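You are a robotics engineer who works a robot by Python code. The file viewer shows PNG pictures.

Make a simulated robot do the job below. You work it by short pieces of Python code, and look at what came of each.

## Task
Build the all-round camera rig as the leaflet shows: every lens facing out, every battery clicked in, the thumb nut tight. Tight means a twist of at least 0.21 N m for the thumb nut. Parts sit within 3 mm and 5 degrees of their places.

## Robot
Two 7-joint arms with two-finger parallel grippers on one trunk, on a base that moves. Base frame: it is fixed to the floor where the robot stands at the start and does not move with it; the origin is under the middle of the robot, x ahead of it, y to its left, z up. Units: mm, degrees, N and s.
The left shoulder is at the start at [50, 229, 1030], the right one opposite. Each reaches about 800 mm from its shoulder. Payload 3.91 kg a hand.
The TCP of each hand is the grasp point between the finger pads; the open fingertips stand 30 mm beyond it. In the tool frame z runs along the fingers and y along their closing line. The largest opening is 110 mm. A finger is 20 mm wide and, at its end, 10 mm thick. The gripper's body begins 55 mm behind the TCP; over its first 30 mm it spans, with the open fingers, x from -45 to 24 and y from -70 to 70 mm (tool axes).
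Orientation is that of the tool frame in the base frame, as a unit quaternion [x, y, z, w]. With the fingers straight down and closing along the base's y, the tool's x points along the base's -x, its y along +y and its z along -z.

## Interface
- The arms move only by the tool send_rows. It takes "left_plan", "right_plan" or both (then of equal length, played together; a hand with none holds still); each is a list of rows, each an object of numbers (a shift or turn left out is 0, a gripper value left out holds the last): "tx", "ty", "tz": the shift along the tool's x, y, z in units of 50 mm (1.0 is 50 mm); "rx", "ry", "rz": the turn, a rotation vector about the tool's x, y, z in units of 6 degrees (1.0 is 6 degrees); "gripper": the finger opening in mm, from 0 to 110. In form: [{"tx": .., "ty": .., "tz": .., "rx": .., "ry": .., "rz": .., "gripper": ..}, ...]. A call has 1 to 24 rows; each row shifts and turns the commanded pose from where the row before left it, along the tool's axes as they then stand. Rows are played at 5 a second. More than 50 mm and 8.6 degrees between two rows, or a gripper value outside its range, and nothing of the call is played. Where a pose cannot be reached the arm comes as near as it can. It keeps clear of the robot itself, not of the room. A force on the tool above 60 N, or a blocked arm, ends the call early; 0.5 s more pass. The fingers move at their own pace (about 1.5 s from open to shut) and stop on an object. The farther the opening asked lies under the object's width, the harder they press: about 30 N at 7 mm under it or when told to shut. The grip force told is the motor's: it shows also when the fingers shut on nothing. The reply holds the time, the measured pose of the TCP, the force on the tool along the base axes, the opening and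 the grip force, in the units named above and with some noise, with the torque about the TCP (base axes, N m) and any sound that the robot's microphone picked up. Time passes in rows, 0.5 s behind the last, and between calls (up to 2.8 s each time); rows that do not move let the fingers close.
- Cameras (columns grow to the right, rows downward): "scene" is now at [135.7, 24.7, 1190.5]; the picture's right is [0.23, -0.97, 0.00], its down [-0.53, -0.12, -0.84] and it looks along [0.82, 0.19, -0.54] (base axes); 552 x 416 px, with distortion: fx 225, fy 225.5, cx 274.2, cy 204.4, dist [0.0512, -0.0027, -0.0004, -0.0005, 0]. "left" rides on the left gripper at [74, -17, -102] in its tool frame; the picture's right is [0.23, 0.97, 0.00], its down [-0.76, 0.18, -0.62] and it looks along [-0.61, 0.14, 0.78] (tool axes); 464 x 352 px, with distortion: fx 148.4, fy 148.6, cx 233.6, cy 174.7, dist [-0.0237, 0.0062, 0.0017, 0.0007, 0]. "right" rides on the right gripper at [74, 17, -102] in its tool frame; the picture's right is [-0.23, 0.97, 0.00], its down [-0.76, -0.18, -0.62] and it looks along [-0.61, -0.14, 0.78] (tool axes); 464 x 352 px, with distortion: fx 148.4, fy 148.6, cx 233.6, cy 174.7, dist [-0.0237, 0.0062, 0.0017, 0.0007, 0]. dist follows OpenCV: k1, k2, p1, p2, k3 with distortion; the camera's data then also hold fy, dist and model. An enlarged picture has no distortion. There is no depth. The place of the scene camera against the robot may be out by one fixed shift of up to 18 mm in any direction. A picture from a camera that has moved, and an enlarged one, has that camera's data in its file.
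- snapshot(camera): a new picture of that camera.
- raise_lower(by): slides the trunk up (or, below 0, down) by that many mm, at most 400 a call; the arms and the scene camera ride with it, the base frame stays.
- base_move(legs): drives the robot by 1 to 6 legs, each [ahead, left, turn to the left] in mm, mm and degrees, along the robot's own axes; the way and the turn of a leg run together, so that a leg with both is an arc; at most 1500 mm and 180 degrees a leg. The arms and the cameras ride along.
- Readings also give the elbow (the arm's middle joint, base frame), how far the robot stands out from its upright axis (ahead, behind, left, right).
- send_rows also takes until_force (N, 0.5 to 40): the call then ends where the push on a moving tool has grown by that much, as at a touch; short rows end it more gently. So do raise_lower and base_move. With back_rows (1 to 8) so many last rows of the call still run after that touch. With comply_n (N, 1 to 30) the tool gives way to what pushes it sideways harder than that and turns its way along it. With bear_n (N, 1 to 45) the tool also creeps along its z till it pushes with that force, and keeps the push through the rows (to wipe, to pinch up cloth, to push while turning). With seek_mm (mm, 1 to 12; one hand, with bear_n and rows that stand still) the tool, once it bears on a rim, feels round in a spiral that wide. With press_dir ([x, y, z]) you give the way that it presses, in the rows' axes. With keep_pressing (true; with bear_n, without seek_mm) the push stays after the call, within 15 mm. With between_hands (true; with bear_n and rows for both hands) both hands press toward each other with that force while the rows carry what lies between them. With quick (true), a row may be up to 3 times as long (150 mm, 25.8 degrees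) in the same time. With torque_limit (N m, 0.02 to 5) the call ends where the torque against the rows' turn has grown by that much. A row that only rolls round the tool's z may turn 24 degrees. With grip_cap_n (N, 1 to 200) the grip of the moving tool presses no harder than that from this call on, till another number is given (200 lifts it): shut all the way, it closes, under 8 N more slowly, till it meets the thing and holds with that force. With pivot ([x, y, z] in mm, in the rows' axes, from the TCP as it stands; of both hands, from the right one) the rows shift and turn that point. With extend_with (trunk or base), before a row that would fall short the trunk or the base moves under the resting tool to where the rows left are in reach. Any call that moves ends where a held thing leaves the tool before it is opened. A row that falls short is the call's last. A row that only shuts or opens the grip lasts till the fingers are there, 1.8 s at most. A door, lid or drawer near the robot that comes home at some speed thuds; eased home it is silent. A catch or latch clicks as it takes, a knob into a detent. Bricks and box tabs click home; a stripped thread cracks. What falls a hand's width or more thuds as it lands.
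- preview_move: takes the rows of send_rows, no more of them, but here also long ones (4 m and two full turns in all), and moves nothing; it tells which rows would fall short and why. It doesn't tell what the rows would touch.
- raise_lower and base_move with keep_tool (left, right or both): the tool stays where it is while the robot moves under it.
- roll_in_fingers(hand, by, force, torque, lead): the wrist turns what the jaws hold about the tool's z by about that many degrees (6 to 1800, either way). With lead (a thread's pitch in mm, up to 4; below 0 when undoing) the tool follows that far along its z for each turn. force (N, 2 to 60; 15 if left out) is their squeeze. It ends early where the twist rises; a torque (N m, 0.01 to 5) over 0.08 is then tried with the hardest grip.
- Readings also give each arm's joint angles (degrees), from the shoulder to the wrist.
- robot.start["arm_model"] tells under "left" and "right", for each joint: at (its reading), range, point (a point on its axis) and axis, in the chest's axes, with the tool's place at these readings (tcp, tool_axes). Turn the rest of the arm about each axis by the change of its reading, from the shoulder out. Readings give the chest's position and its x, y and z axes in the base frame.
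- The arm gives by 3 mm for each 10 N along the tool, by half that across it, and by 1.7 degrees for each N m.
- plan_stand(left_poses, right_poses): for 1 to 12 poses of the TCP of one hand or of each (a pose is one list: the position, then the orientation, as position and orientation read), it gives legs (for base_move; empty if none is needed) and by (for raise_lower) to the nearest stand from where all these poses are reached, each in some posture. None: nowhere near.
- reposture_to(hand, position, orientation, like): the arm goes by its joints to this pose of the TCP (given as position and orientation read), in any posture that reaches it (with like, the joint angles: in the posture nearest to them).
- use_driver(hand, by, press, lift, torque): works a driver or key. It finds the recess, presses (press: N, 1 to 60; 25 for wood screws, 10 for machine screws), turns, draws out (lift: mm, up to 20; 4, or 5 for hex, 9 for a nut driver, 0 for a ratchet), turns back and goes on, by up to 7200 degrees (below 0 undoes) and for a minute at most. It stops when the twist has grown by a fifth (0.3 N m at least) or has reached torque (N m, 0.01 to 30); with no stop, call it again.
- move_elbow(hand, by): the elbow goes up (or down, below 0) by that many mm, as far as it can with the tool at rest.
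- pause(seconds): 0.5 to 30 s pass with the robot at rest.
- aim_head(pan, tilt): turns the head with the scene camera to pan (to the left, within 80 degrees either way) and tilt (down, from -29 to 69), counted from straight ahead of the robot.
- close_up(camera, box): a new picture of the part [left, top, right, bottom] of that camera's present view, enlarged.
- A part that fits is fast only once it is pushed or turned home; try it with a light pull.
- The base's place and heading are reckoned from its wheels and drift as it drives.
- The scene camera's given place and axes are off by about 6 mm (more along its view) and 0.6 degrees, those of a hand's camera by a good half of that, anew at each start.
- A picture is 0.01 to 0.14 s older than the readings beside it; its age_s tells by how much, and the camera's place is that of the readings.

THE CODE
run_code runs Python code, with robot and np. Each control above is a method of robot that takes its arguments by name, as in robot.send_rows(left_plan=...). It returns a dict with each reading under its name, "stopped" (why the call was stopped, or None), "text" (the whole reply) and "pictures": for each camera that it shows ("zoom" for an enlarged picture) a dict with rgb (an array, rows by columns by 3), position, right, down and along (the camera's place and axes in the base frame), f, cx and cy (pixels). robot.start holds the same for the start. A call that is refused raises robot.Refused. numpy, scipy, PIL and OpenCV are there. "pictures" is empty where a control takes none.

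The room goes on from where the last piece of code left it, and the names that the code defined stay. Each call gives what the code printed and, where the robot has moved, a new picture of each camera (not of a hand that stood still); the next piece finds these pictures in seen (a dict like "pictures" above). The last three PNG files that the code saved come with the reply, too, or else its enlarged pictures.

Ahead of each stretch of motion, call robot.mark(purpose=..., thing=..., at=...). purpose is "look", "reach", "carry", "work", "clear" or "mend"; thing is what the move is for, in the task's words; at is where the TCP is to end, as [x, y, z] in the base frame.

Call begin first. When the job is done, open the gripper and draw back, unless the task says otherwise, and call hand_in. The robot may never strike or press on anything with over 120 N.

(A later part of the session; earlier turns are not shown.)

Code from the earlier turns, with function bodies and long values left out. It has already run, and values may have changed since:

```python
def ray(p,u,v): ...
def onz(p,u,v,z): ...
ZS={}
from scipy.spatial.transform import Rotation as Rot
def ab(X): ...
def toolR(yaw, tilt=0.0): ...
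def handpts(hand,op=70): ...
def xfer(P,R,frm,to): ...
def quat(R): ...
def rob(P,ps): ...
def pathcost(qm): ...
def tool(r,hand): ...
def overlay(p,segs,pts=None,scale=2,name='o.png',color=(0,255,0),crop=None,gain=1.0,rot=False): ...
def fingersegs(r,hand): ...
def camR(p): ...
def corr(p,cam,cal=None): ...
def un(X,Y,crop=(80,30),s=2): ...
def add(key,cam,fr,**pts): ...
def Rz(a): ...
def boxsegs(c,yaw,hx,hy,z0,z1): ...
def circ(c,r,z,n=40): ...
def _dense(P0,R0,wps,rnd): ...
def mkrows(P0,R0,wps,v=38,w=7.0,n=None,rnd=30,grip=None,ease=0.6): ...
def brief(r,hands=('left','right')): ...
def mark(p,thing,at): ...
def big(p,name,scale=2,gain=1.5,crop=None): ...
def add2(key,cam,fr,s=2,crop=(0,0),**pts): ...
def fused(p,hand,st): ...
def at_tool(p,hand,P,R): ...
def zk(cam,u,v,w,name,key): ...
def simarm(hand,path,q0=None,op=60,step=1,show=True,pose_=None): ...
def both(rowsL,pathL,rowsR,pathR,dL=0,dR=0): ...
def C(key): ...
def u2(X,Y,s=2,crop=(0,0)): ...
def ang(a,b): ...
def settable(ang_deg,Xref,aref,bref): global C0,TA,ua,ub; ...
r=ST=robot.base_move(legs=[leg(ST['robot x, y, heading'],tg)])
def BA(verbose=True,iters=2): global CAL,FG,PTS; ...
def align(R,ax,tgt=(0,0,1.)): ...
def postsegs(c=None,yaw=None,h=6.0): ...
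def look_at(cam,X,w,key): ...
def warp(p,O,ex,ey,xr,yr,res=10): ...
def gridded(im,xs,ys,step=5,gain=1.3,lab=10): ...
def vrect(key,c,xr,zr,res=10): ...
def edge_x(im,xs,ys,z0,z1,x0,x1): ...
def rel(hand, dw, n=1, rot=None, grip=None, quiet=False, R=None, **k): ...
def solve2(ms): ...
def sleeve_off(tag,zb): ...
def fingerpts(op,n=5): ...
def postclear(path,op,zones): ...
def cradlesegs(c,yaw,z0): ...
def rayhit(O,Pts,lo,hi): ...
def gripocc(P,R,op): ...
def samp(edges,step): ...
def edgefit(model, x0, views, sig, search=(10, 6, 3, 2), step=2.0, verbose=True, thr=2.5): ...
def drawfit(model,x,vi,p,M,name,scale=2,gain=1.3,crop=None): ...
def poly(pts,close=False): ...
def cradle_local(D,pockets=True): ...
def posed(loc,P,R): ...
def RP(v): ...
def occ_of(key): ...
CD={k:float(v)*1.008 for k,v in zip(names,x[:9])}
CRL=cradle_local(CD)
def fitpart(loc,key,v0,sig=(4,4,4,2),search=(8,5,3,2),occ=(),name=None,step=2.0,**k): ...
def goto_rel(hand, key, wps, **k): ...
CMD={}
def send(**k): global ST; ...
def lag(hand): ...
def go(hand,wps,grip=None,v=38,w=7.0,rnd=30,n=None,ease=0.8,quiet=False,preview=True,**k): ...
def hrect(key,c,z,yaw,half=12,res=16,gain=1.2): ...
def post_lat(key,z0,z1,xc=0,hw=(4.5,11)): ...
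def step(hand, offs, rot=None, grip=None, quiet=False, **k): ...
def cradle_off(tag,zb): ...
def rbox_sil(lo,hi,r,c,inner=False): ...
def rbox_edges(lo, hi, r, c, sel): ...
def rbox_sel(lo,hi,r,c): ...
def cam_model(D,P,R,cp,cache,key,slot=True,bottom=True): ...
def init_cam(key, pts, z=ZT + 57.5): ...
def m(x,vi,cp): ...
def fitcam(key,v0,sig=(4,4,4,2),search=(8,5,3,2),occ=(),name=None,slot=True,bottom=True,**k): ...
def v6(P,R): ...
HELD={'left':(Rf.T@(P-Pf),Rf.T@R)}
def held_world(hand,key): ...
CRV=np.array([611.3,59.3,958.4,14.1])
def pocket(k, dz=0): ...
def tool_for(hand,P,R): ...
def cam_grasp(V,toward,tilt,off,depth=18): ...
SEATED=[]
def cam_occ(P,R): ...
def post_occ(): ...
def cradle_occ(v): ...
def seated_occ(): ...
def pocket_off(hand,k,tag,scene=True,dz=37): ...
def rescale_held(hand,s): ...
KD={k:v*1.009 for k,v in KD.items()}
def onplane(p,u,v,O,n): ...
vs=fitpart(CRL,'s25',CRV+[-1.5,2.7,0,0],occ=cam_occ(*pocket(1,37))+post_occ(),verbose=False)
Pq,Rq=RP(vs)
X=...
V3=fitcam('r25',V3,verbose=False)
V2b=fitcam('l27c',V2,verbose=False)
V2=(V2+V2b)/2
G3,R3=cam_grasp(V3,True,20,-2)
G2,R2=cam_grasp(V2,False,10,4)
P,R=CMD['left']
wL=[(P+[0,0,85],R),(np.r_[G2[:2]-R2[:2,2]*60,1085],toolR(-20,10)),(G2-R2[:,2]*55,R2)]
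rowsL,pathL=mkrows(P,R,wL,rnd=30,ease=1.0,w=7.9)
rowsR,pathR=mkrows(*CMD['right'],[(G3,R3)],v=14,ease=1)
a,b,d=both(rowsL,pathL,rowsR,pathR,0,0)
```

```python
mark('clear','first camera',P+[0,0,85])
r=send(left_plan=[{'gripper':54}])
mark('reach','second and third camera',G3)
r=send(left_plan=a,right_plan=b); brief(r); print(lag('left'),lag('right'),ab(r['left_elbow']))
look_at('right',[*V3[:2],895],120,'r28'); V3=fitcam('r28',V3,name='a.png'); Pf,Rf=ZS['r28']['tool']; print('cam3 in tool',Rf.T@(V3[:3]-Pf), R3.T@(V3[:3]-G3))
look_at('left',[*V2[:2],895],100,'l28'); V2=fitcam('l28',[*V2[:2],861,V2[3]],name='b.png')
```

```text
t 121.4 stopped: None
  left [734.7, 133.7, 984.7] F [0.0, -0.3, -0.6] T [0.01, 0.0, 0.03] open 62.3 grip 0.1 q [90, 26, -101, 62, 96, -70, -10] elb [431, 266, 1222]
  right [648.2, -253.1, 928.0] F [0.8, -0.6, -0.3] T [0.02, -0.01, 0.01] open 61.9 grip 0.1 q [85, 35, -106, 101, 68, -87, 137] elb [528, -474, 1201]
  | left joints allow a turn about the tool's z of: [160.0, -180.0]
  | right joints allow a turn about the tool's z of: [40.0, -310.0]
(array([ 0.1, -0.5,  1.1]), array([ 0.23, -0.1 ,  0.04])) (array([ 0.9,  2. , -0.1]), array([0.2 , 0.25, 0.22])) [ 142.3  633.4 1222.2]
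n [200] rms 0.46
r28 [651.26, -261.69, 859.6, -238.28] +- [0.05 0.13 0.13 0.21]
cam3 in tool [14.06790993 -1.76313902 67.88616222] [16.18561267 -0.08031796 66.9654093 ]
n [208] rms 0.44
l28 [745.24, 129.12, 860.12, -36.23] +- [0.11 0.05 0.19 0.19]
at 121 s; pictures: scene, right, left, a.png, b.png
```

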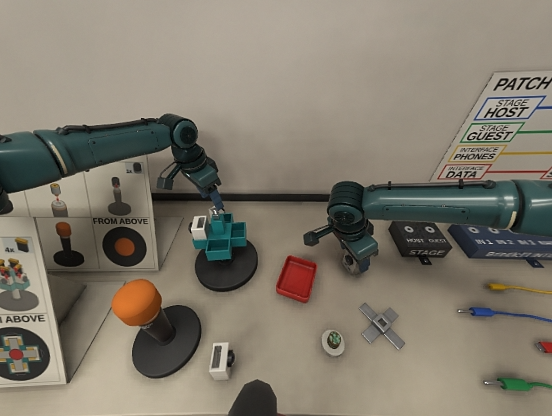

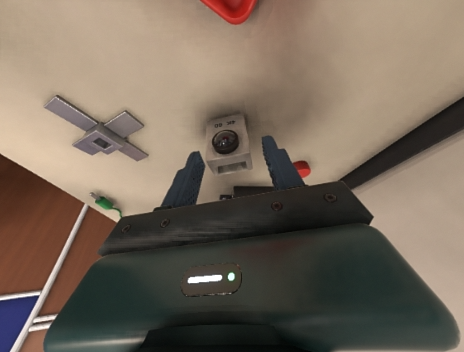

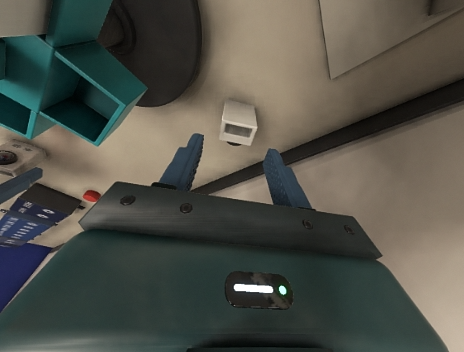

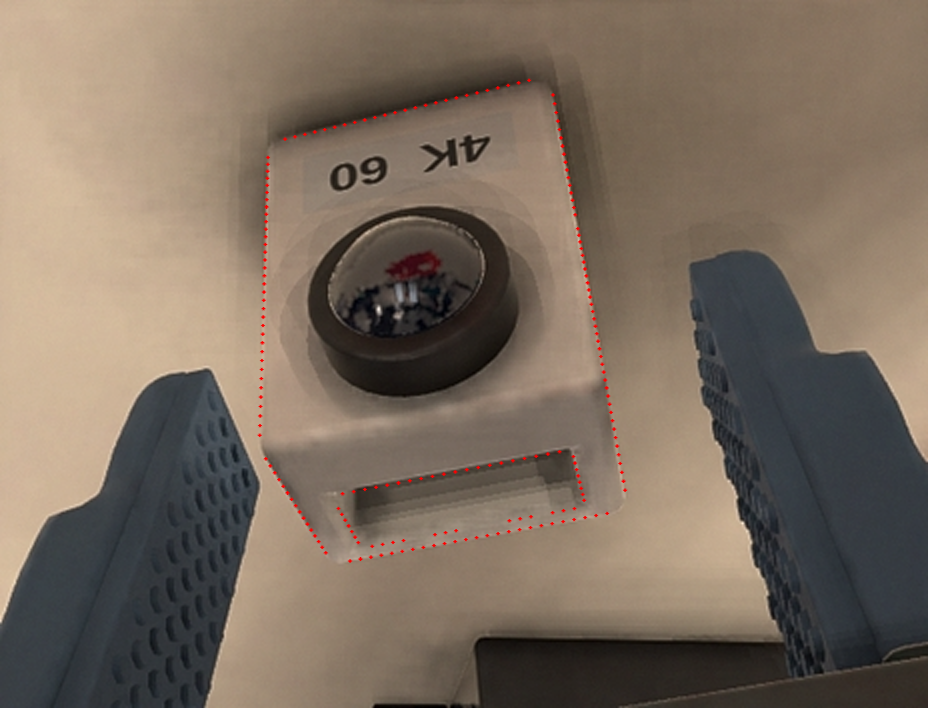

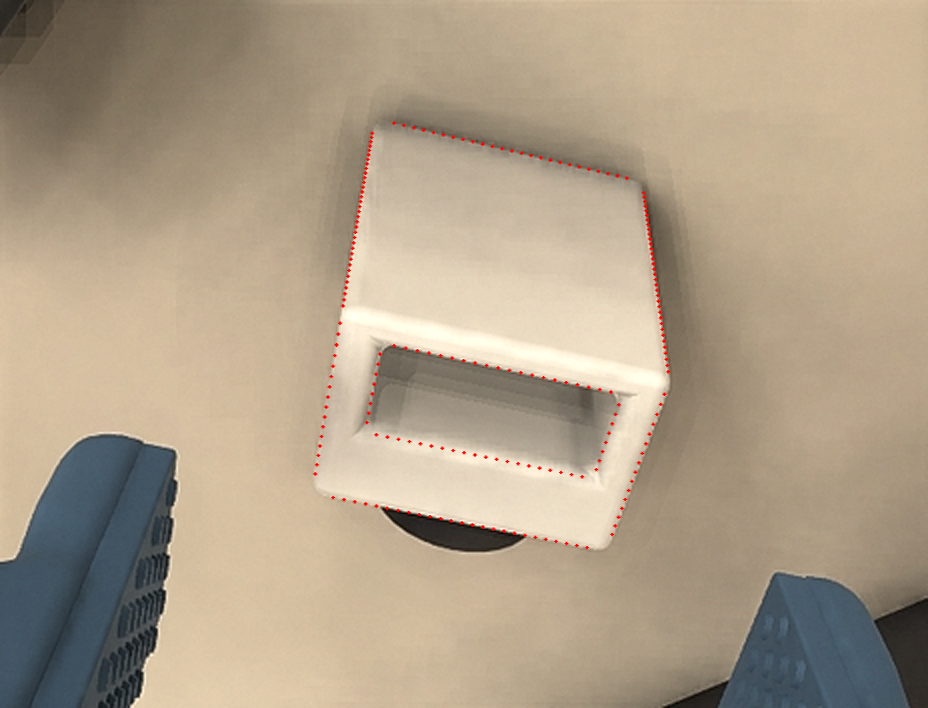

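```python
ZT=860.0
G2,R2=cam_grasp(V2,False,10,4,depth=19)
rowsL,pathL=mkrows(*CMD['left'],[(G2,R2)],v=14,ease=1,grip=56)
rowsR=[dict(tx=-1.5/50,ty=-1.5/50,tz=0.5/50,gripper=54.)]+[{'gripper':54.}]*(len(rowsL)-1)
mark('reach','second and third camera',G2)
r=send(left_plan=rowsL,right_plan=rowsR); brief(r); print(lag('left'),ab(r['left_elbow']))
r=send(left_plan=[{'gripper':0}],right_plan=[{'gripper':0}]); brief(r)
look_at('right',[*V3[:2],895],110,'r29'); V3=fitcam('r29',V3,name='a.png')
look_at('left',[*V2[:2],895],110,'l29'); V2=fitcam('l29',V2,name='b.png')
for h_,k,V in(('right','r29',V3),('left','l29',V2)):
    Pf,Rf=ZS[k]['tool']; P,R=RP(V); HELD[h_]=(Rf.T@(P-Pf),Rf.T@R); print(h_,HELD[h_][0])
```

```text
t 123.3 stopped: None
  left [744.7, 130.4, 928.7] F [-0.6, 0.5, -0.2] T [0.03, -0.04, 0.04] open 55.8 grip 0.2 q [83, 22, -100, 54, 95, -66, -14] elb [444, 243, 1189]
  right [647.2, -256.2, 929.4] F [0.0, -1.1, 0.5] T [-0.02, 0.0, -0.01] open 53.9 grip 0.0 q [85, 36, -106, 101, 68, -87, 137] elb [526, -473, 1200]
  | left joints allow a turn about the tool's z of: [150.0, -190.0]
  | right joints allow a turn about the tool's z of: [40.0, -310.0]
(array([0.4, 0.6, 0.8]), array([ 0.09, -0.18, -0.15])) [ 152.   658.3 1189.3]
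t 124.3 stopped: None
  left [744.8, 130.4, 928.6] F [-0.4, 0.9, 0.8] T [0.0, -0.02, 0.02] open 41.2 grip 30.1 q [83, 22, -100, 54, 95, -66, -14] elb [444, 243, 1189]
  right [647.2, -256.2, 929.4] F [-1.2, -0.8, 0.1] T [-0.01, 0.01, 0.01] open 40.7 grip 29.8 q [85, 36, -106, 101, 68, -87, 137] elb [527, -472, 1202]
  | left joints allow a turn about the tool's z of: [150.0, -190.0]
  | right joints allow a turn about the tool's z of: [40.0, -310.0]
n [161] rms 0.5
r29 [652.09, -261.86, 860.94, -237.18] +- [0.05 0.14 0.13 0.24]
n [178] rms 0.38
l29 [744.82, 129.61, 859.46, -36.04] +- [0.09 0.04 0.12 0.2 ]
right [16.02915205  0.52072081 67.01418794]
left [12.47032738 -0.30426052 68.54419187]
at 124 s; pictures: scene, right, left, a.png, b.png
```

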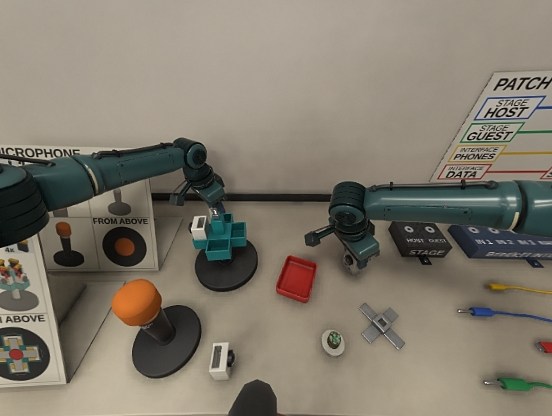

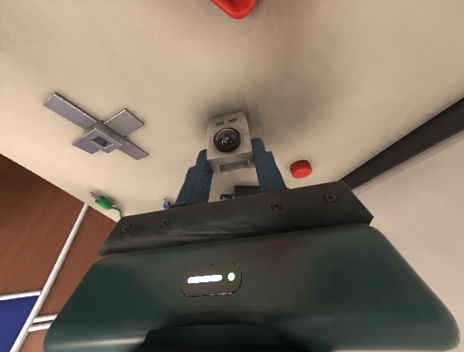

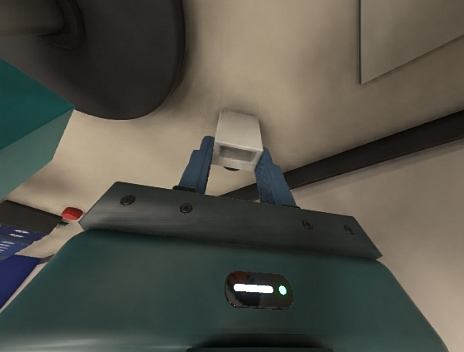

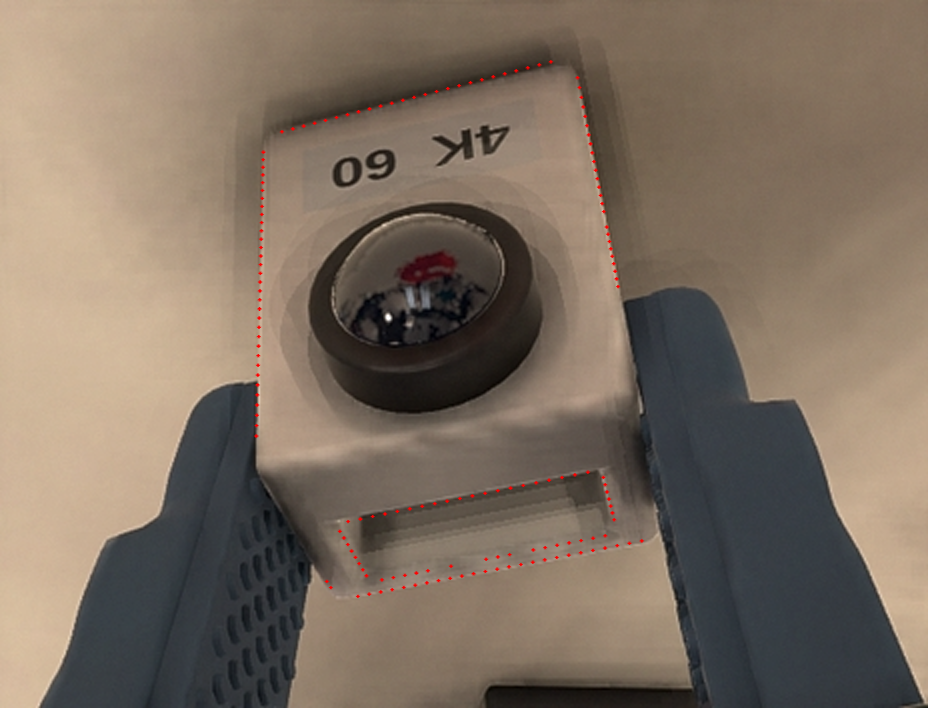

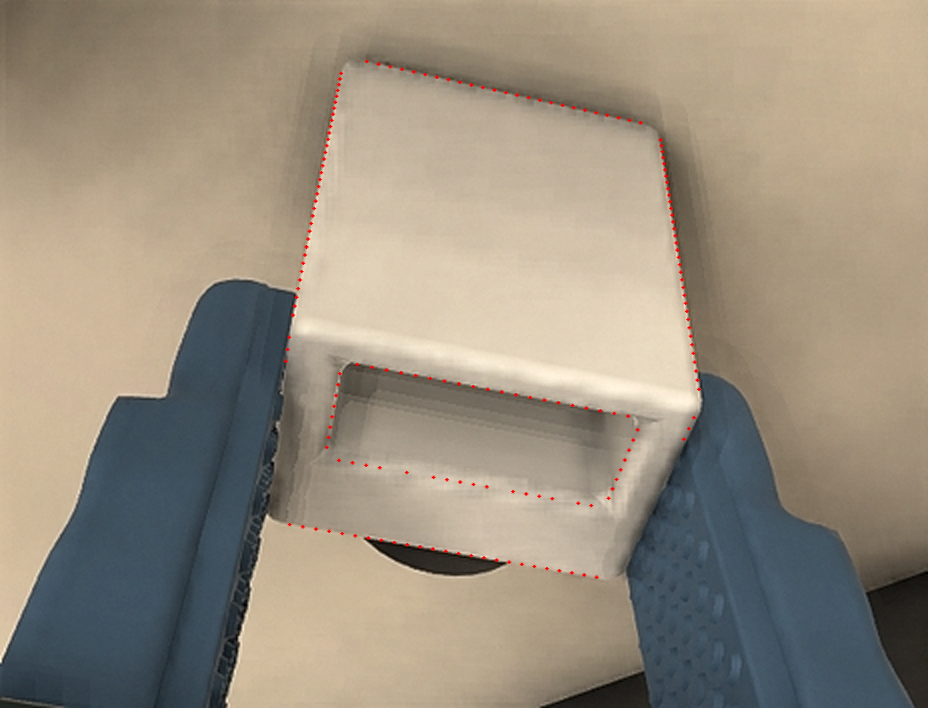

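```python
CRV=np.array([611.3,59.6,957.8,14.0])
def square_held(hand):
    t,Rt=HELD[hand]; y=np.array([0,np.sign(Rt[1,1]),0]); z_=Rt[:,2]-y*(Rt[:,2]@y); z_/=np.linalg.norm(z_); HELD[hand]=(t,np.c_[np.cross(y,z_),y,z_])
square_held('left'); square_held('right')
PLp,RLp=tool_for('left',*pocket(0,36)); P,R=CMD['left']
rowsL,pathL=mkrows(P,R,[(P+[0,0,110],R),(PLp+Rz(14)@[25,0,25],RLp),(PLp,RLp)],rnd=40,ease=1.5,v=30)
PRp,RRp=tool_for('right',*pocket(2,36)); P,R=CMD['right']; WAITR=PRp+[-10,-215,0]
rowsR,pathR=mkrows(P,R,[(P+[0,0,70],R),(WAITR,RRp)],rnd=40,ease=1)
simarm('left',pathL,step=3,op=42); simarm('right',pathR,step=4,op=42)
a,b,d=both(rowsL,pathL,rowsR,pathR,0,0); print(len(a),d); pv=robot.preview_move(left_plan=a,right_plan=b)['text']; print(pv)
assert min(d)>45 and 'every row is in reach' in pv
mark('carry','cameras into the cradle',tool_for('left',*pocket(0,4))[0])
r=send(left_plan=a,right_plan=b); brief(r); print(lag('left'),ab(r['left_elbow']))
def refit_held(hand,tag,name=None,occ=()):
    key=hand[0]+tag+'h'; zk(hand,237 if hand=='left' else 229,142,110,None,key)
    v=fitcam(key,v6(*held_world(hand,key)),sig=(1.5,1.5,1.5,.3,.7,.7),search=(6,4,2,2),name=name,slot=False,occ=occ,verbose=False)
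    Pf,Rf=ZS[key]['tool']; P,R=RP(v); new=(Rf.T@(P-Pf),Rf.T@R)
    print('held change',(new[0]-HELD[hand][0]).round(2),np.degrees(Rot.from_matrix(new[1]@HELD[hand][1].T).as_rotvec()).round(2)); return new
def seated_occ(): return [o for k in SEATED for o in cam_occ(*pocket(k,4))]
nl=refit_held('left','30',occ=post_occ()+cradle_occ(CRV)); nr=refit_held('right','30','c.png')
d,rv,Rk=pocket_off('left',0,'30')
```

```text
left [430.6 816.4 935.4] [  84   23 -100   56   95  -67  -13] 0.0 {'wall': (39, 80), 'leaf1': (161, 8), 'leaf2': (39, 51)} [ 151.  653. 1193.]
left [ 430.3  816.6 1002.7] [ 90  25 -99  60  97 -73 -11] 0.0 {'wall': (39, 80), 'leaf1': (165, 41), 'leaf2': (46, 72)} [ 149.  643. 1226.]
left [ 408.6  828.5 1051.2] [ 96  28 -99  70  96 -76  10] 0.0 {'wall': (69, 107), 'leaf1': (164, 72), 'leaf2': (67, 118)} [ 142.  629. 1256.]
left [ 377.3  845.5 1072.2] [ 101   29 -101   80   94  -78   40] 0.0 {'wall': (120, 142), 'leaf1': (177, 92), 'leaf2': (97, 160)} [ 137.  623. 1276.]
left [ 344.2  859.5 1078.7] [ 103   29 -102   89   92  -81   64] 0.0 {'wall': (160, 176), 'leaf1': (181, 104), 'leaf2': (113, 190)} [ 133.  621. 1287.]
left [ 327.9  861.3 1063.5] [ 102   31 -103   93   91  -79   67] 0.0 {'wall': (176, 192), 'leaf1': (172, 99), 'leaf2': (117, 190)} [ 131.  614. 1282.]
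right [ 274.2 1183.6  940. ] [  86   36 -106  103   69  -88  138] 0.0 {'wall': (195, 238), 'leaf1': (390, 419), 'leaf2': (364, 407)} [ 123. 1382. 1206.]
right [ 259.4 1163.6 1009.6] [  94   38 -102  111   74  -92  129] 0.0 {'wall': (213, 265), 'leaf1': (371, 408), 'leaf2': (374, 416)} [ 119. 1389. 1241.]
right [ 232.8 1127.5 1033.1] [  97   38 -101  121   73  -89  112] 0.0 {'wall': (258, 311), 'leaf1': (369, 398), 'leaf2': (389, 427)} [ 118. 1389. 1255.]
right [ 205.1 1090.  1056.4] [100  37 -98 127  75 -84  93] 0.0 {'wall': (314, 346), 'leaf1': (367, 396), 'leaf2': (374, 443)} [ 118. 1386. 1268.]
right [ 198.1 1080.6 1062.3] [100  37 -97 128  76 -83  88] 0.0 {'wall': (317, 353), 'leaf1': (358, 397), 'leaf2': (370, 446)} [ 119. 1385. 1271.]
15 [197, 197, 195, 207, 209, 207, 202, 190, 176, 159, 142, 117, 99, 88, 84]
every row is in reach
t 127.7 stopped: None
  left [648.2, 69.5, 1062.7] F [-0.3, 0.1, 0.2] T [0.02, -0.02, -0.02] open 41.2 grip 29.6 q [104, 30, -105, 93, 92, -78, 67] elb [416, 280, 1290]
  right [555.4, -164.9, 1061.9] F [0.3, -0.8, -0.5] T [0.0, -0.02, 0.01] open 40.7 grip 30.0 q [100, 37, -98, 128, 76, -82, 88] elb [522, -478, 1274]
  | left joints allow a turn about the tool's z of: [230.0, -100.0]
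  | right joints allow a turn about the tool's z of: [90.0, -260.0]
(array([-1.6, -0. , -0.8]), array([ 0.04,  0.02, -0.05])) [ 130.2  616.7 1290.2]
l30h [647.71, 69.46, 992.94, 13.97, -0.25, -0.18] +- [0.12 0.08 0.13 0.13 0.12 0.19]
held change [ 0.1  -0.19 -0.26] [ 0.38 -0.1  -0.04]
r30h [562.63, -162.38, 992.94, -166.04, 0.4, 0.41] +- [0.12 0.08 0.13 0.14 0.12 0.23]
held change [-0.05 -0.09  0.37] [-0.27  0.16  0.15]
l30 [ 6.1137e+02  5.8750e+01  9.5654e+02  1.3810e+01 -3.5000e-01  1.1000e-01] +- [0.06 0.07 0.16 0.04 0.11 0.1 ]
hand view: radial,tangential,z [-1.62  1.71 36.29] rot [ 0.41 -0.2   0.18]
s30 [610.22  62.45 958.33  14.04] +- [0.19 0.1  0.24 0.04]
s30 [646.44, 73.04, 995.06, 14.24, 0.25, -0.16] +- [0.41 0.22 0.39 0.14 0.12 0.14]
head view differs by (across its line) [ 0.14 -0.14  0.08] line [ 0.64  0.18 -0.75] hand line [ 0.49  0.1  -0.86]
at 128 s; pictures: scene, right, left, c.png, a.png, b.png
```

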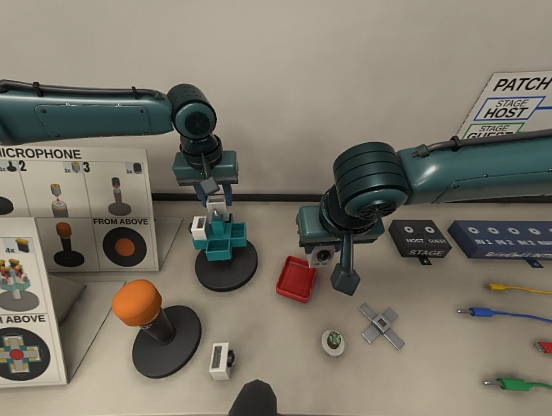

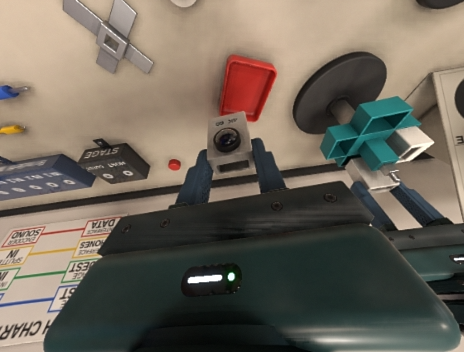

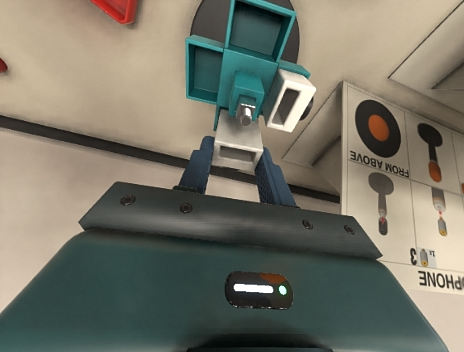

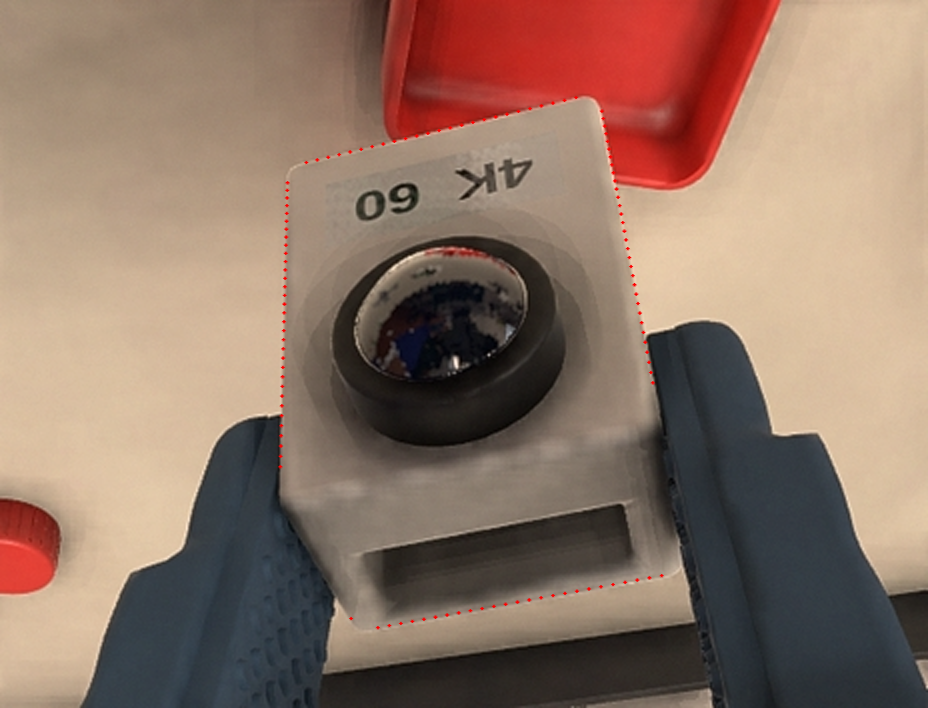

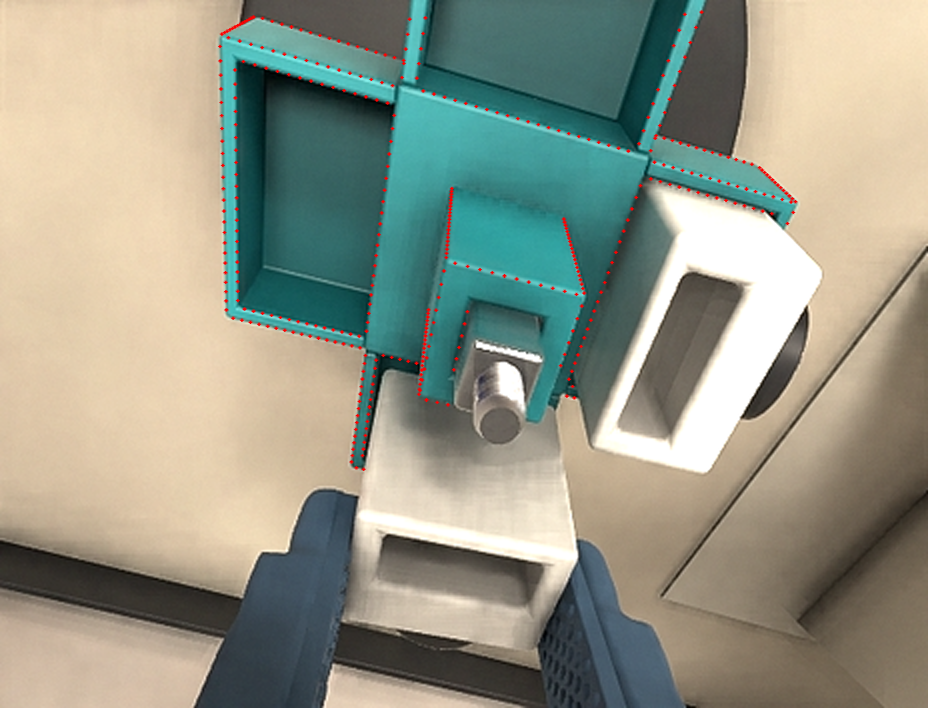

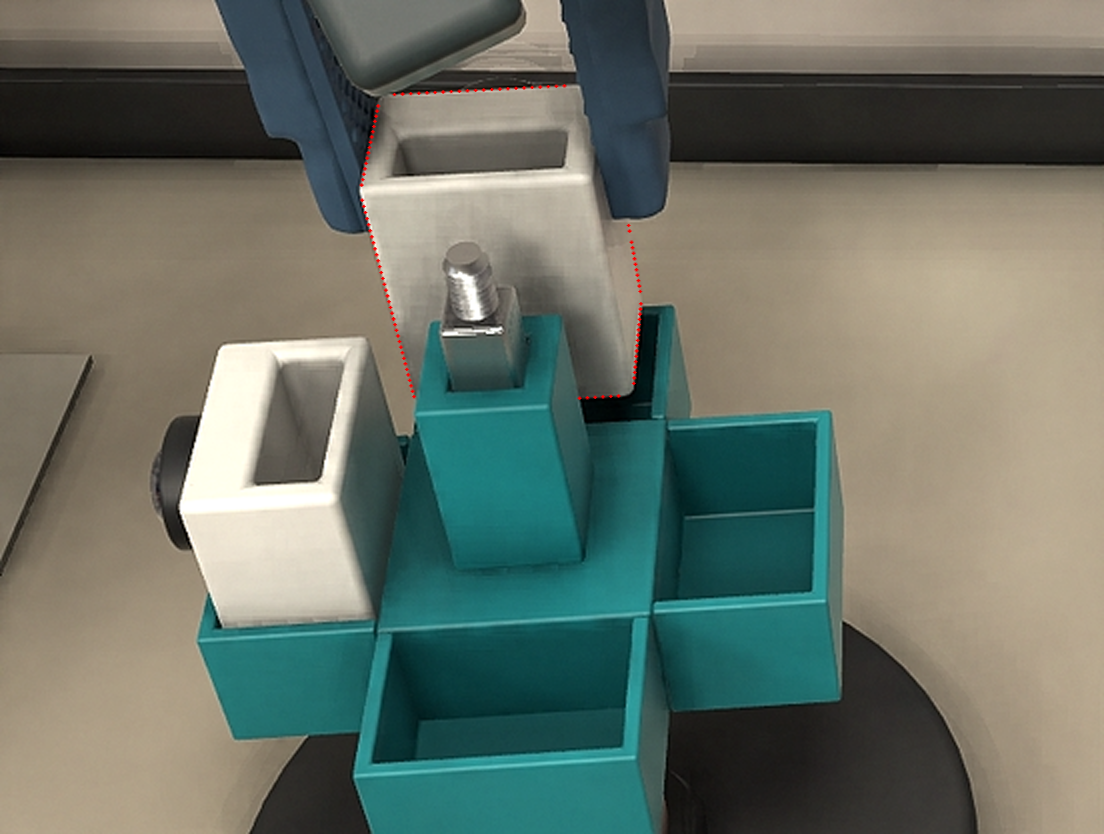

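```python
HELD['left'],HELD['right']=nl,nr
c=Rk@[1.1,-1.5,0]
r=step('left',[c+[0,0,-z_] for z_ in(1.5,4,7,11,16,22,28,32,36)],until_force=4,comply_n=2)
d,rv,Rk=pocket_off('left',0,'31',scene=False)
```

```text
t 130.2 stopped: stopped in row 9 (left hand): the force on the tool changed by as much as was asked; the commanded pose now lies on the row's line, as far along as the tool got
  left [652.2, 68.0, 1032.8] F [-0.3, 0.8, -0.2] T [0.01, -0.02, -0.04] open 41.2 grip 29.9 q [100, 30, -106, 92, 89, -75, 68] elb [422, 279, 1270]
  | left joints allow a turn about the tool's z of: [240.0, -100.0]
  | stopped in row 9 (left hand): the force on the tool changed by as much as was asked; the commanded pose now lies on the row's line, as far along as the tool got
  lag [0. 0. 0.] [0. 0. 0.]
l31 [ 6.1218e+02  5.8310e+01  9.5866e+02  1.3550e+01 -3.0000e-01 -9.0000e-02] +- [0.05 0.06 0.13 0.04 0.1  0.08]
hand view: radial,tangential,z [ 0.47 -0.52  4.39] rot [0.07 0.05 0.3 ]
at 130 s; pictures: scene, left, a.png
```

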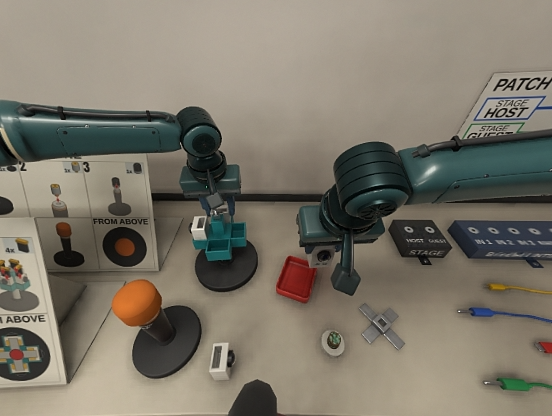

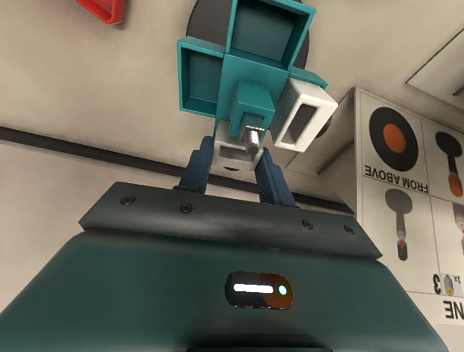

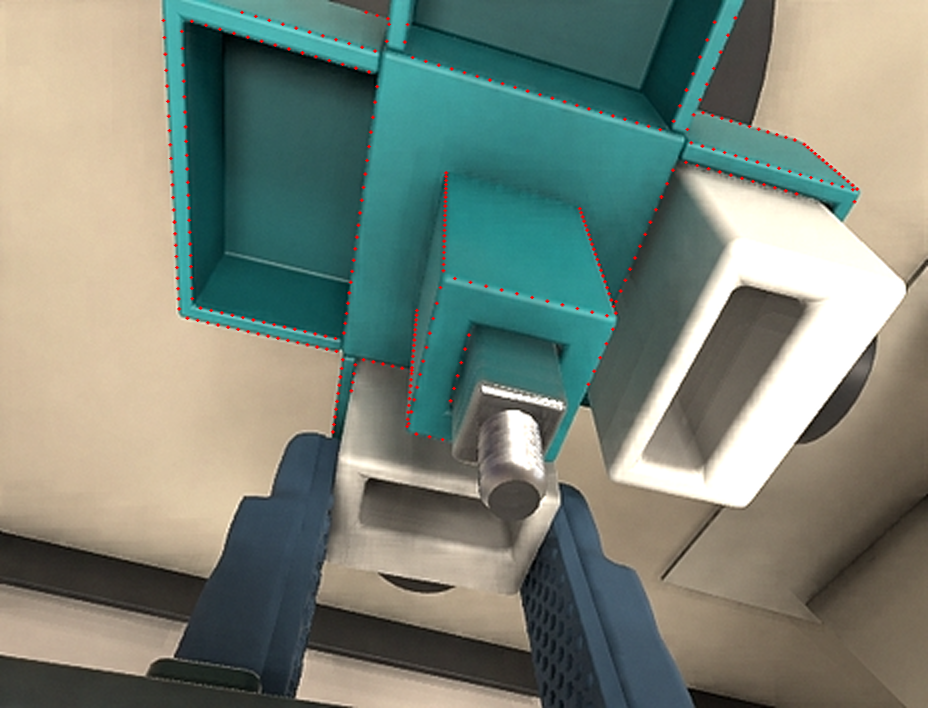

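```python
SEATED.append(0); CRV=np.array([611.4,59.3,957.8,13.7])
cur=ST['robot x, y, heading']
PARKL=rob([430,330,1200],cur); RPARK=toolR(cur[2]-25,15)
P,R=CMD['left']
rowsL,pathL=mkrows(P,R,[(P+[0,0,100],R),(PARKL,RPARK)],rnd=40,ease=1)
for i,row in enumerate(rowsL): row['gripper']=54. if i<4 else 50.
PRp,RRp=tool_for('right',*pocket(2,36)); P2,R2_=CMD['right']
rowsR,pathR=mkrows(P2,R2_,[(PRp+Rz(14)@[-25,-10,20],RRp),(PRp,RRp)],rnd=30,ease=1.5,v=30)
simarm('left',pathL,step=3,op=54); simarm('right',pathR,step=4,op=42)
a,b,d=both(rowsL,pathL,rowsR,pathR,0,4); print(len(a),d,postclear(pathL,54,[(12,1030),(8.5,1058)])); pv=robot.preview_move(left_plan=a,right_plan=b)['text']; print(pv)
assert min(d)>40 and 'every row is in reach' in pv
mark('clear','second camera',P+[0,0,100])
r=send(left_plan=[{'gripper':54}])
mark('carry','third camera into the cradle',tool_for('right',*pocket(2,4))[0])
r=send(left_plan=a,right_plan=b); brief(r); print(lag('right'),ab(r['left_elbow']))
d,rv,Rk=pocket_off('right',2,'32')
```

```text
left [ 330.   863.2 1044.9] [ 101   30 -105   93   90  -76   67] 0.0 {'wall': (174, 190), 'leaf1': (173, 93), 'leaf2': (115, 182)} [ 134.  618. 1279.]
left [ 322.5  845.7 1134.7] [ 110   33 -100   93   97  -85   62] 0.0 {'wall': (184, 198), 'leaf1': (168, 138), 'leaf2': (130, 227)} [ 115.  602. 1317.]
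left [ 281.8  751.5 1168.9] [114  53 -98 106  99 -88  41] 0.0 {'wall': (218, 246), 'leaf1': (115, 163), 'leaf2': (107, 234)} [  44.  520. 1309.]
left [ 244.9  665.9 1196.5] [118  70 -95 109 102 -93  17] 0.0 {'wall': (244, 286), 'leaf1': (71, 183), 'leaf2': (140, 273)} [ -27.  474. 1287.]
left [ 240.3  655.2 1200. ] [118  71 -94 109 102 -94  14] 0.0 {'wall': (248, 291), 'leaf1': (64, 185), 'leaf2': (145, 278)} [ -35.  470. 1284.]
right [ 198.8 1073.5 1063. ] [100  35 -98 128  76 -83  89] 0.0 {'wall': (316, 352), 'leaf1': (351, 390), 'leaf2': (364, 440)} [ 123. 1378. 1274.]
right [ 207.6  981.2 1072.4] [100  17 -96 115  78 -85  94] 0.0 {'wall': (308, 317), 'leaf1': (260, 304), 'leaf2': (284, 368)} [ 160. 1285. 1282.]
right [ 225.8  877.8 1075.2] [100  -2 -95  93  79 -85  92] 0.0 {'wall': (290, 310), 'leaf1': (158, 209), 'leaf2': (198, 288)} [ 167. 1182. 1279.]
right [ 241.1  869.4 1062.6] [ 98  -4 -96  89  78 -83  89] 0.0 {'wall': (274, 310), 'leaf1': (151, 195), 'leaf2': (179, 268)} [ 167. 1173. 1271.]
15 [80, 81, 85, 104, 138, 149, 157, 160, 161, 150, 132, 105, 89, 88, 88] [31, 34, 41, 52, 60, 78, 106, 136, 169, 191, 203]
every row is in reach
t 134.2 stopped: None
  left [530.2, 258.1, 1197.0] F [-0.3, -0.6, 1.1] T [-0.01, -0.03, 0.0] open 49.9 grip 0.1 q [119, 71, -96, 109, 103, -93, 14] elb [225, 401, 1283]
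  right [565.7, 50.5, 1064.5] F [0.3, -0.7, -1.2] T [0.01, -0.04, -0.01] open 40.7 grip 29.3 q [98, -4, -95, 89, 78, -84, 89] elb [539, -261, 1268]
  | left joints allow a turn about the tool's z of: [180.0, -160.0]
  | right joints allow a turn about the tool's z of: [100.0, -260.0]
(array([0.4, 2.5, 1.9]), array([ 0.21,  0.07, -0.01])) [ -40.2  467.4 1282.9]
r32 [ 6.1127e+02  5.9110e+01  9.5798e+02  1.3470e+01 -2.4000e-01  4.2000e-01] +- [0.17 0.11 0.21 0.12 0.17 0.18]
hand view: radial,tangential,z [-0.56 -2.33 37.01] rot [-0.43  0.46  0.3 ]
s32 [610.35  62.29 958.38  13.66] +- [0.21 0.11 0.27 0.05]
s32 [572.11, 54.95, 995.4, -166.04, 0.48, -0.32] +- [0.35 0.22 0.48 0.14 0.11 0.14]
head view differs by (across its line) [-0.08  0.43 -0.03] line [-0.64 -0.18 -0.74] hand line [-0.63  0.1  -0.77]
at 134 s; pictures: scene, right, left, a.png, b.png
```

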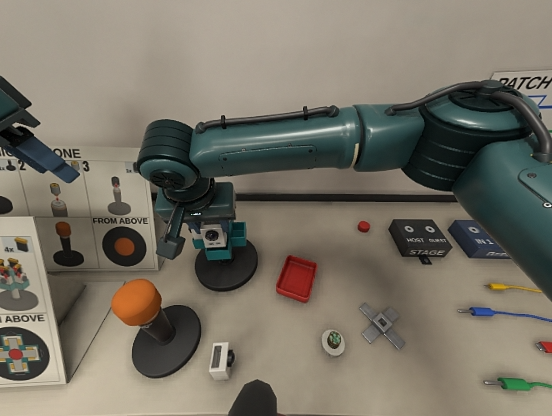

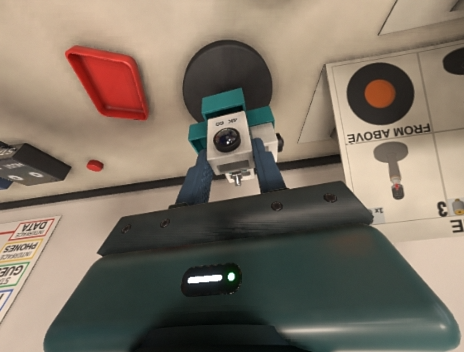

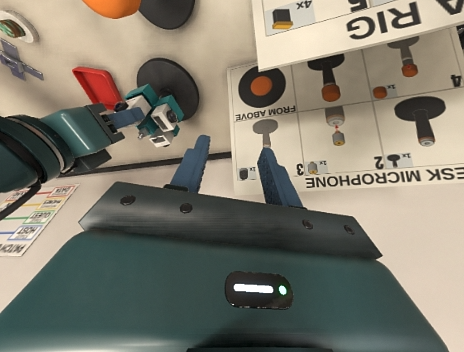

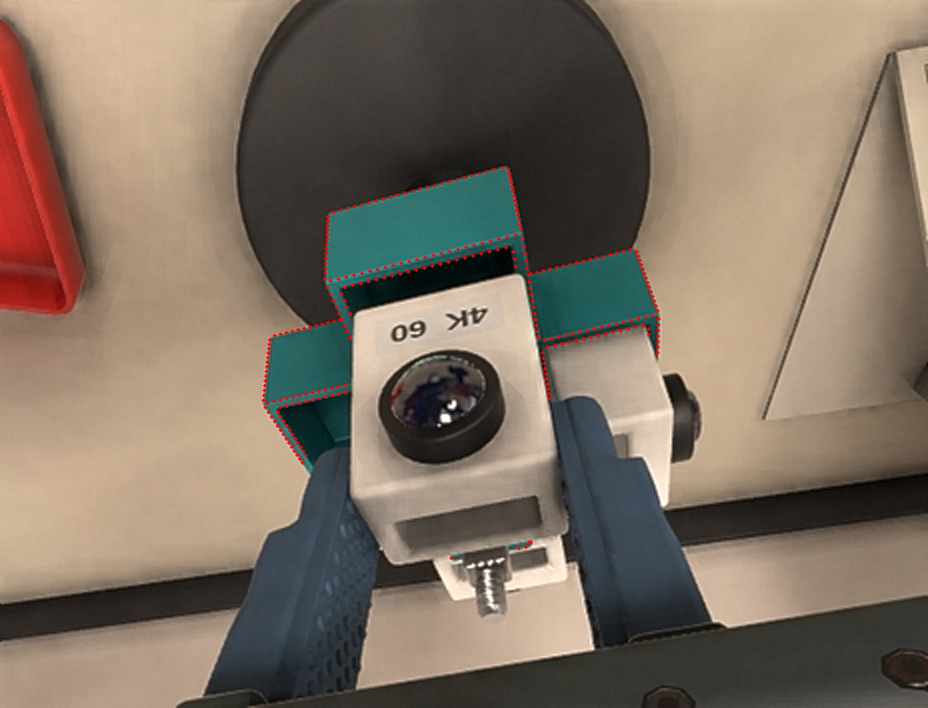

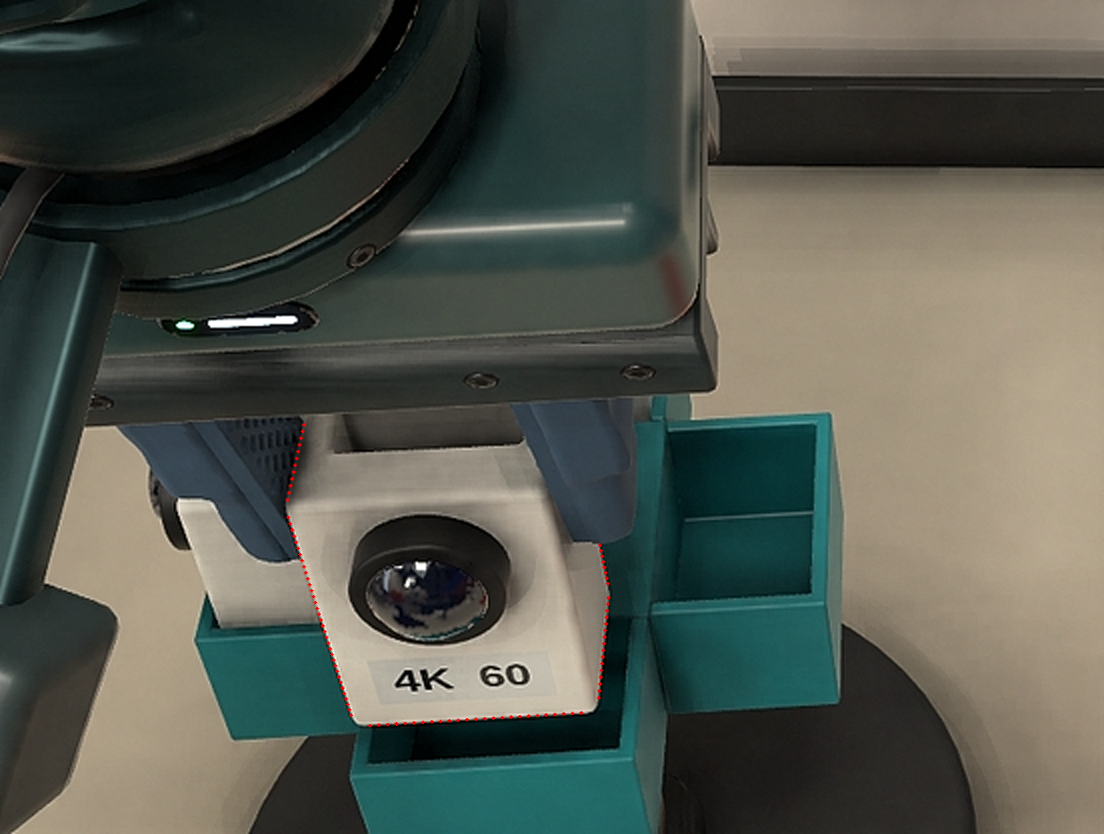

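```python
c=Rk@[0.1,1.1,0]
r=step('right',[c+[0,0,-z_] for z_ in(1.5,4,7,11,16,22,28,32,36)],until_force=4,comply_n=2)
d,rv,Rk=pocket_off('right',2,'33',scene=False)
```

```text
t 136.7 stopped: stopped in row 9 (right hand): the force on the tool changed by as much as was asked; the commanded pose now lies on the row's line, as far along as the tool got
  right [565.5, 48.8, 1030.7] F [-0.2, 0.5, 1.0] T [-0.06, -0.01, -0.01] open 40.7 grip 29.8 q [95, -4, -98, 89, 74, -82, 90] elb [544, -262, 1248]
  | right joints allow a turn about the tool's z of: [110.0, -260.0]
  | stopped in row 9 (right hand): the force on the tool changed by as much as was asked; the commanded pose now lies on the row's line, as far along as the tool got
  lag [0. 0. 0.] [0. 0. 0.]
r33 [ 6.1093e+02  5.8810e+01  9.5785e+02  1.3220e+01 -3.0000e-01  2.9000e-01] +- [0.15 0.1  0.17 0.11 0.11 0.18]
hand view: radial,tangential,z [-0.67 -0.86  4.3 ] rot [-0.45  0.33  0.57]
at 137 s; pictures: scene, right, a.png
```

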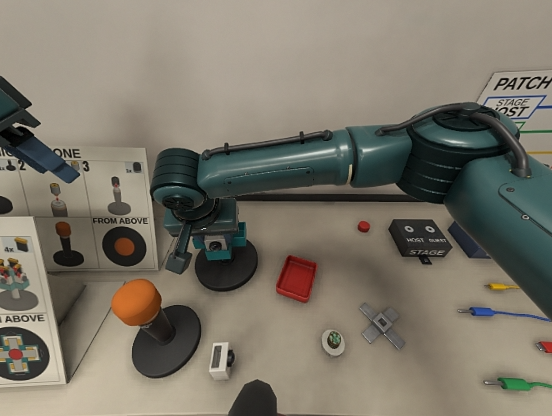

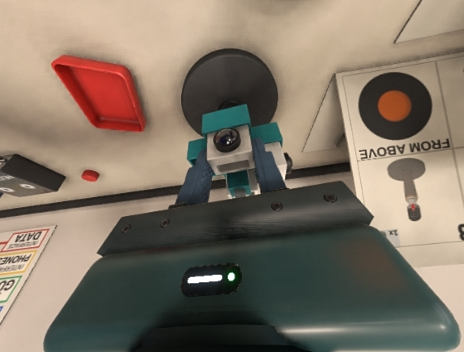

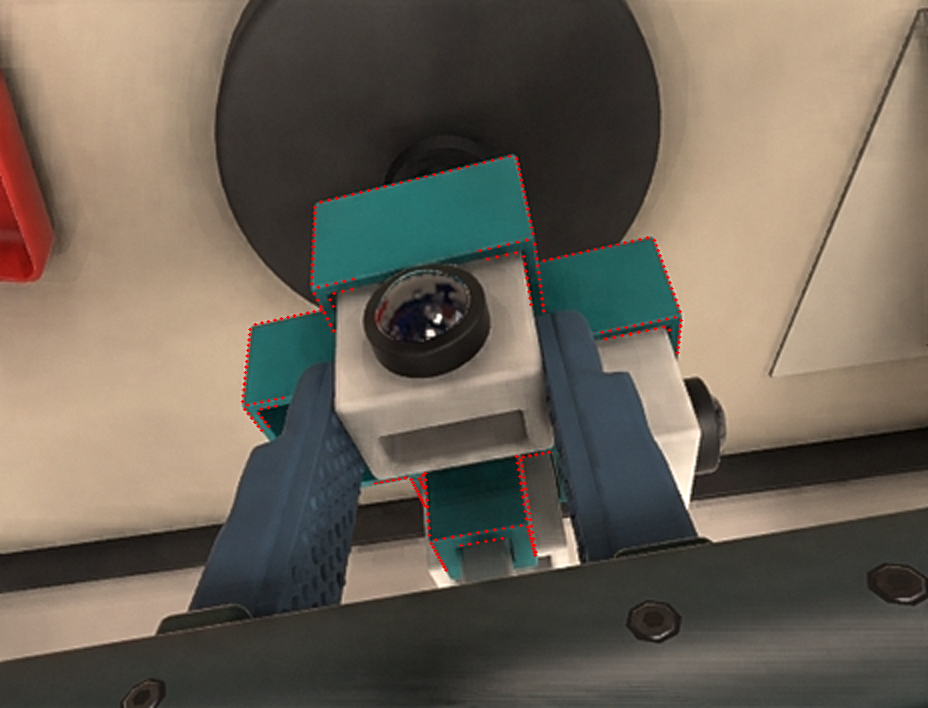

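```python
SEATED.append(2); CRV=np.array([611.2,59.1,957.8,13.4])
V1=np.array([399.5,-4.0,860,-78.7]); G1,R1=cam_grasp(V1,True,20,-2)
MIC=onz(corr(ZS['s11'],'scene'),*u2(190,500),878); print(MIC)
P,R=CMD['right']
wR=[(P+[0,0,45]-R[:,2]*15,R),(np.r_[G1[:2]+[45,-35],1050],toolR(80,20)),(G1-R1[:,2]*50,R1)]
rowsR,pathR=mkrows(P,R,wR,rnd=30,ease=1.2,w=7.8)
for i,row in enumerate(rowsR): row['gripper']=54. if i<3 else 60.
def micclear(hand,path,op=60):
    out=[]
    for P_,R_ in path:
        Q=handpts(hand,op)@R_.T+P_; out.append(round(np.hypot(np.maximum(np.linalg.norm(Q[:,:2]-MIC[:2],axis=1)-35,0),np.maximum(Q[:,2]-1052,0)).min()))
    return out
simarm('right',pathR,step=4); print(micclear('right',pathR)); pv=robot.preview_move(right_plan=rowsR+mkrows(*pathR[-1],[(G1,R1)])[0])['text']; print(pv)
assert min(micclear('right',pathR))>20 and 'every row is in reach' in pv
mark('clear','third camera',P+[0,0,50]); r=send(right_plan=[{'gripper':54}])
mark('reach','fourth camera',G1); r=send(right_plan=rowsR); brief(r,('right',)); print(lag('right'))
look_at('right',[*V1[:2],895],100,'r34'); V1=fitcam('r34',V1,name='a.png',search=(12,8,5,3,2))
```

```text
[423.55860057 125.10968162 878.        ]
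right [ 240.5  868.7 1041.2] [ 96  -4 -97  89  76 -83  90] 0.0 {'wall': (275, 309), 'leaf1': (150, 185), 'leaf2': (168, 260)} [ 168. 1172. 1255.]
right [ 205.6  887.2 1080.2] [ 99   3 -92 101  79 -83  80] 0.0 {'wall': (292, 308), 'leaf1': (163, 238), 'leaf2': (216, 318)} [ 169. 1209. 1275.]
right [ 149.   920.8 1062.6] [ 96  13 -93 118  78 -75  58] 0.0 {'wall': (326, 310), 'leaf1': (219, 293), 'leaf2': (286, 376)} [ 167. 1264. 1261.]
right [  93.5  935.2 1020.4] [ 91  17 -97 127  76 -67  33] 0.0 {'wall': (376, 313), 'leaf1': (264, 315), 'leaf2': (302, 397)} [ 164. 1286. 1232.]
right [ 70.2 920.4 974.5] [  87   13 -103  124   72  -62   23] 0.0 {'wall': (400, 309), 'leaf1': (244, 297), 'leaf2': (284, 378)} [ 168. 1266. 1205.]
[37, 55, 78, 82, 75, 70, 69, 69, 74, 84, 95, 106, 111, 101, 94, 91]
every row is in reach
t 140.9 stopped: None
  right [403.3, -27.0, 972.5] F [-0.1, 0.5, 0.0] T [-0.01, 0.01, 0.01] open 59.9 grip 0.0 q [86, 13, -103, 124, 71, -62, 22] elb [555, -354, 1204]
  | right joints allow a turn about the tool's z of: [180.0, -320.0]
(array([-1.2,  1.9, -2. ]), array([0.2 , 0.05, 0.24]))
n [208] rms 0.52
r34 [396.64, -4.97, 860.56, -78.47] +- [0.04 0.15 0.16 0.2 ]
at 141 s; pictures: scene, right, a.png
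```

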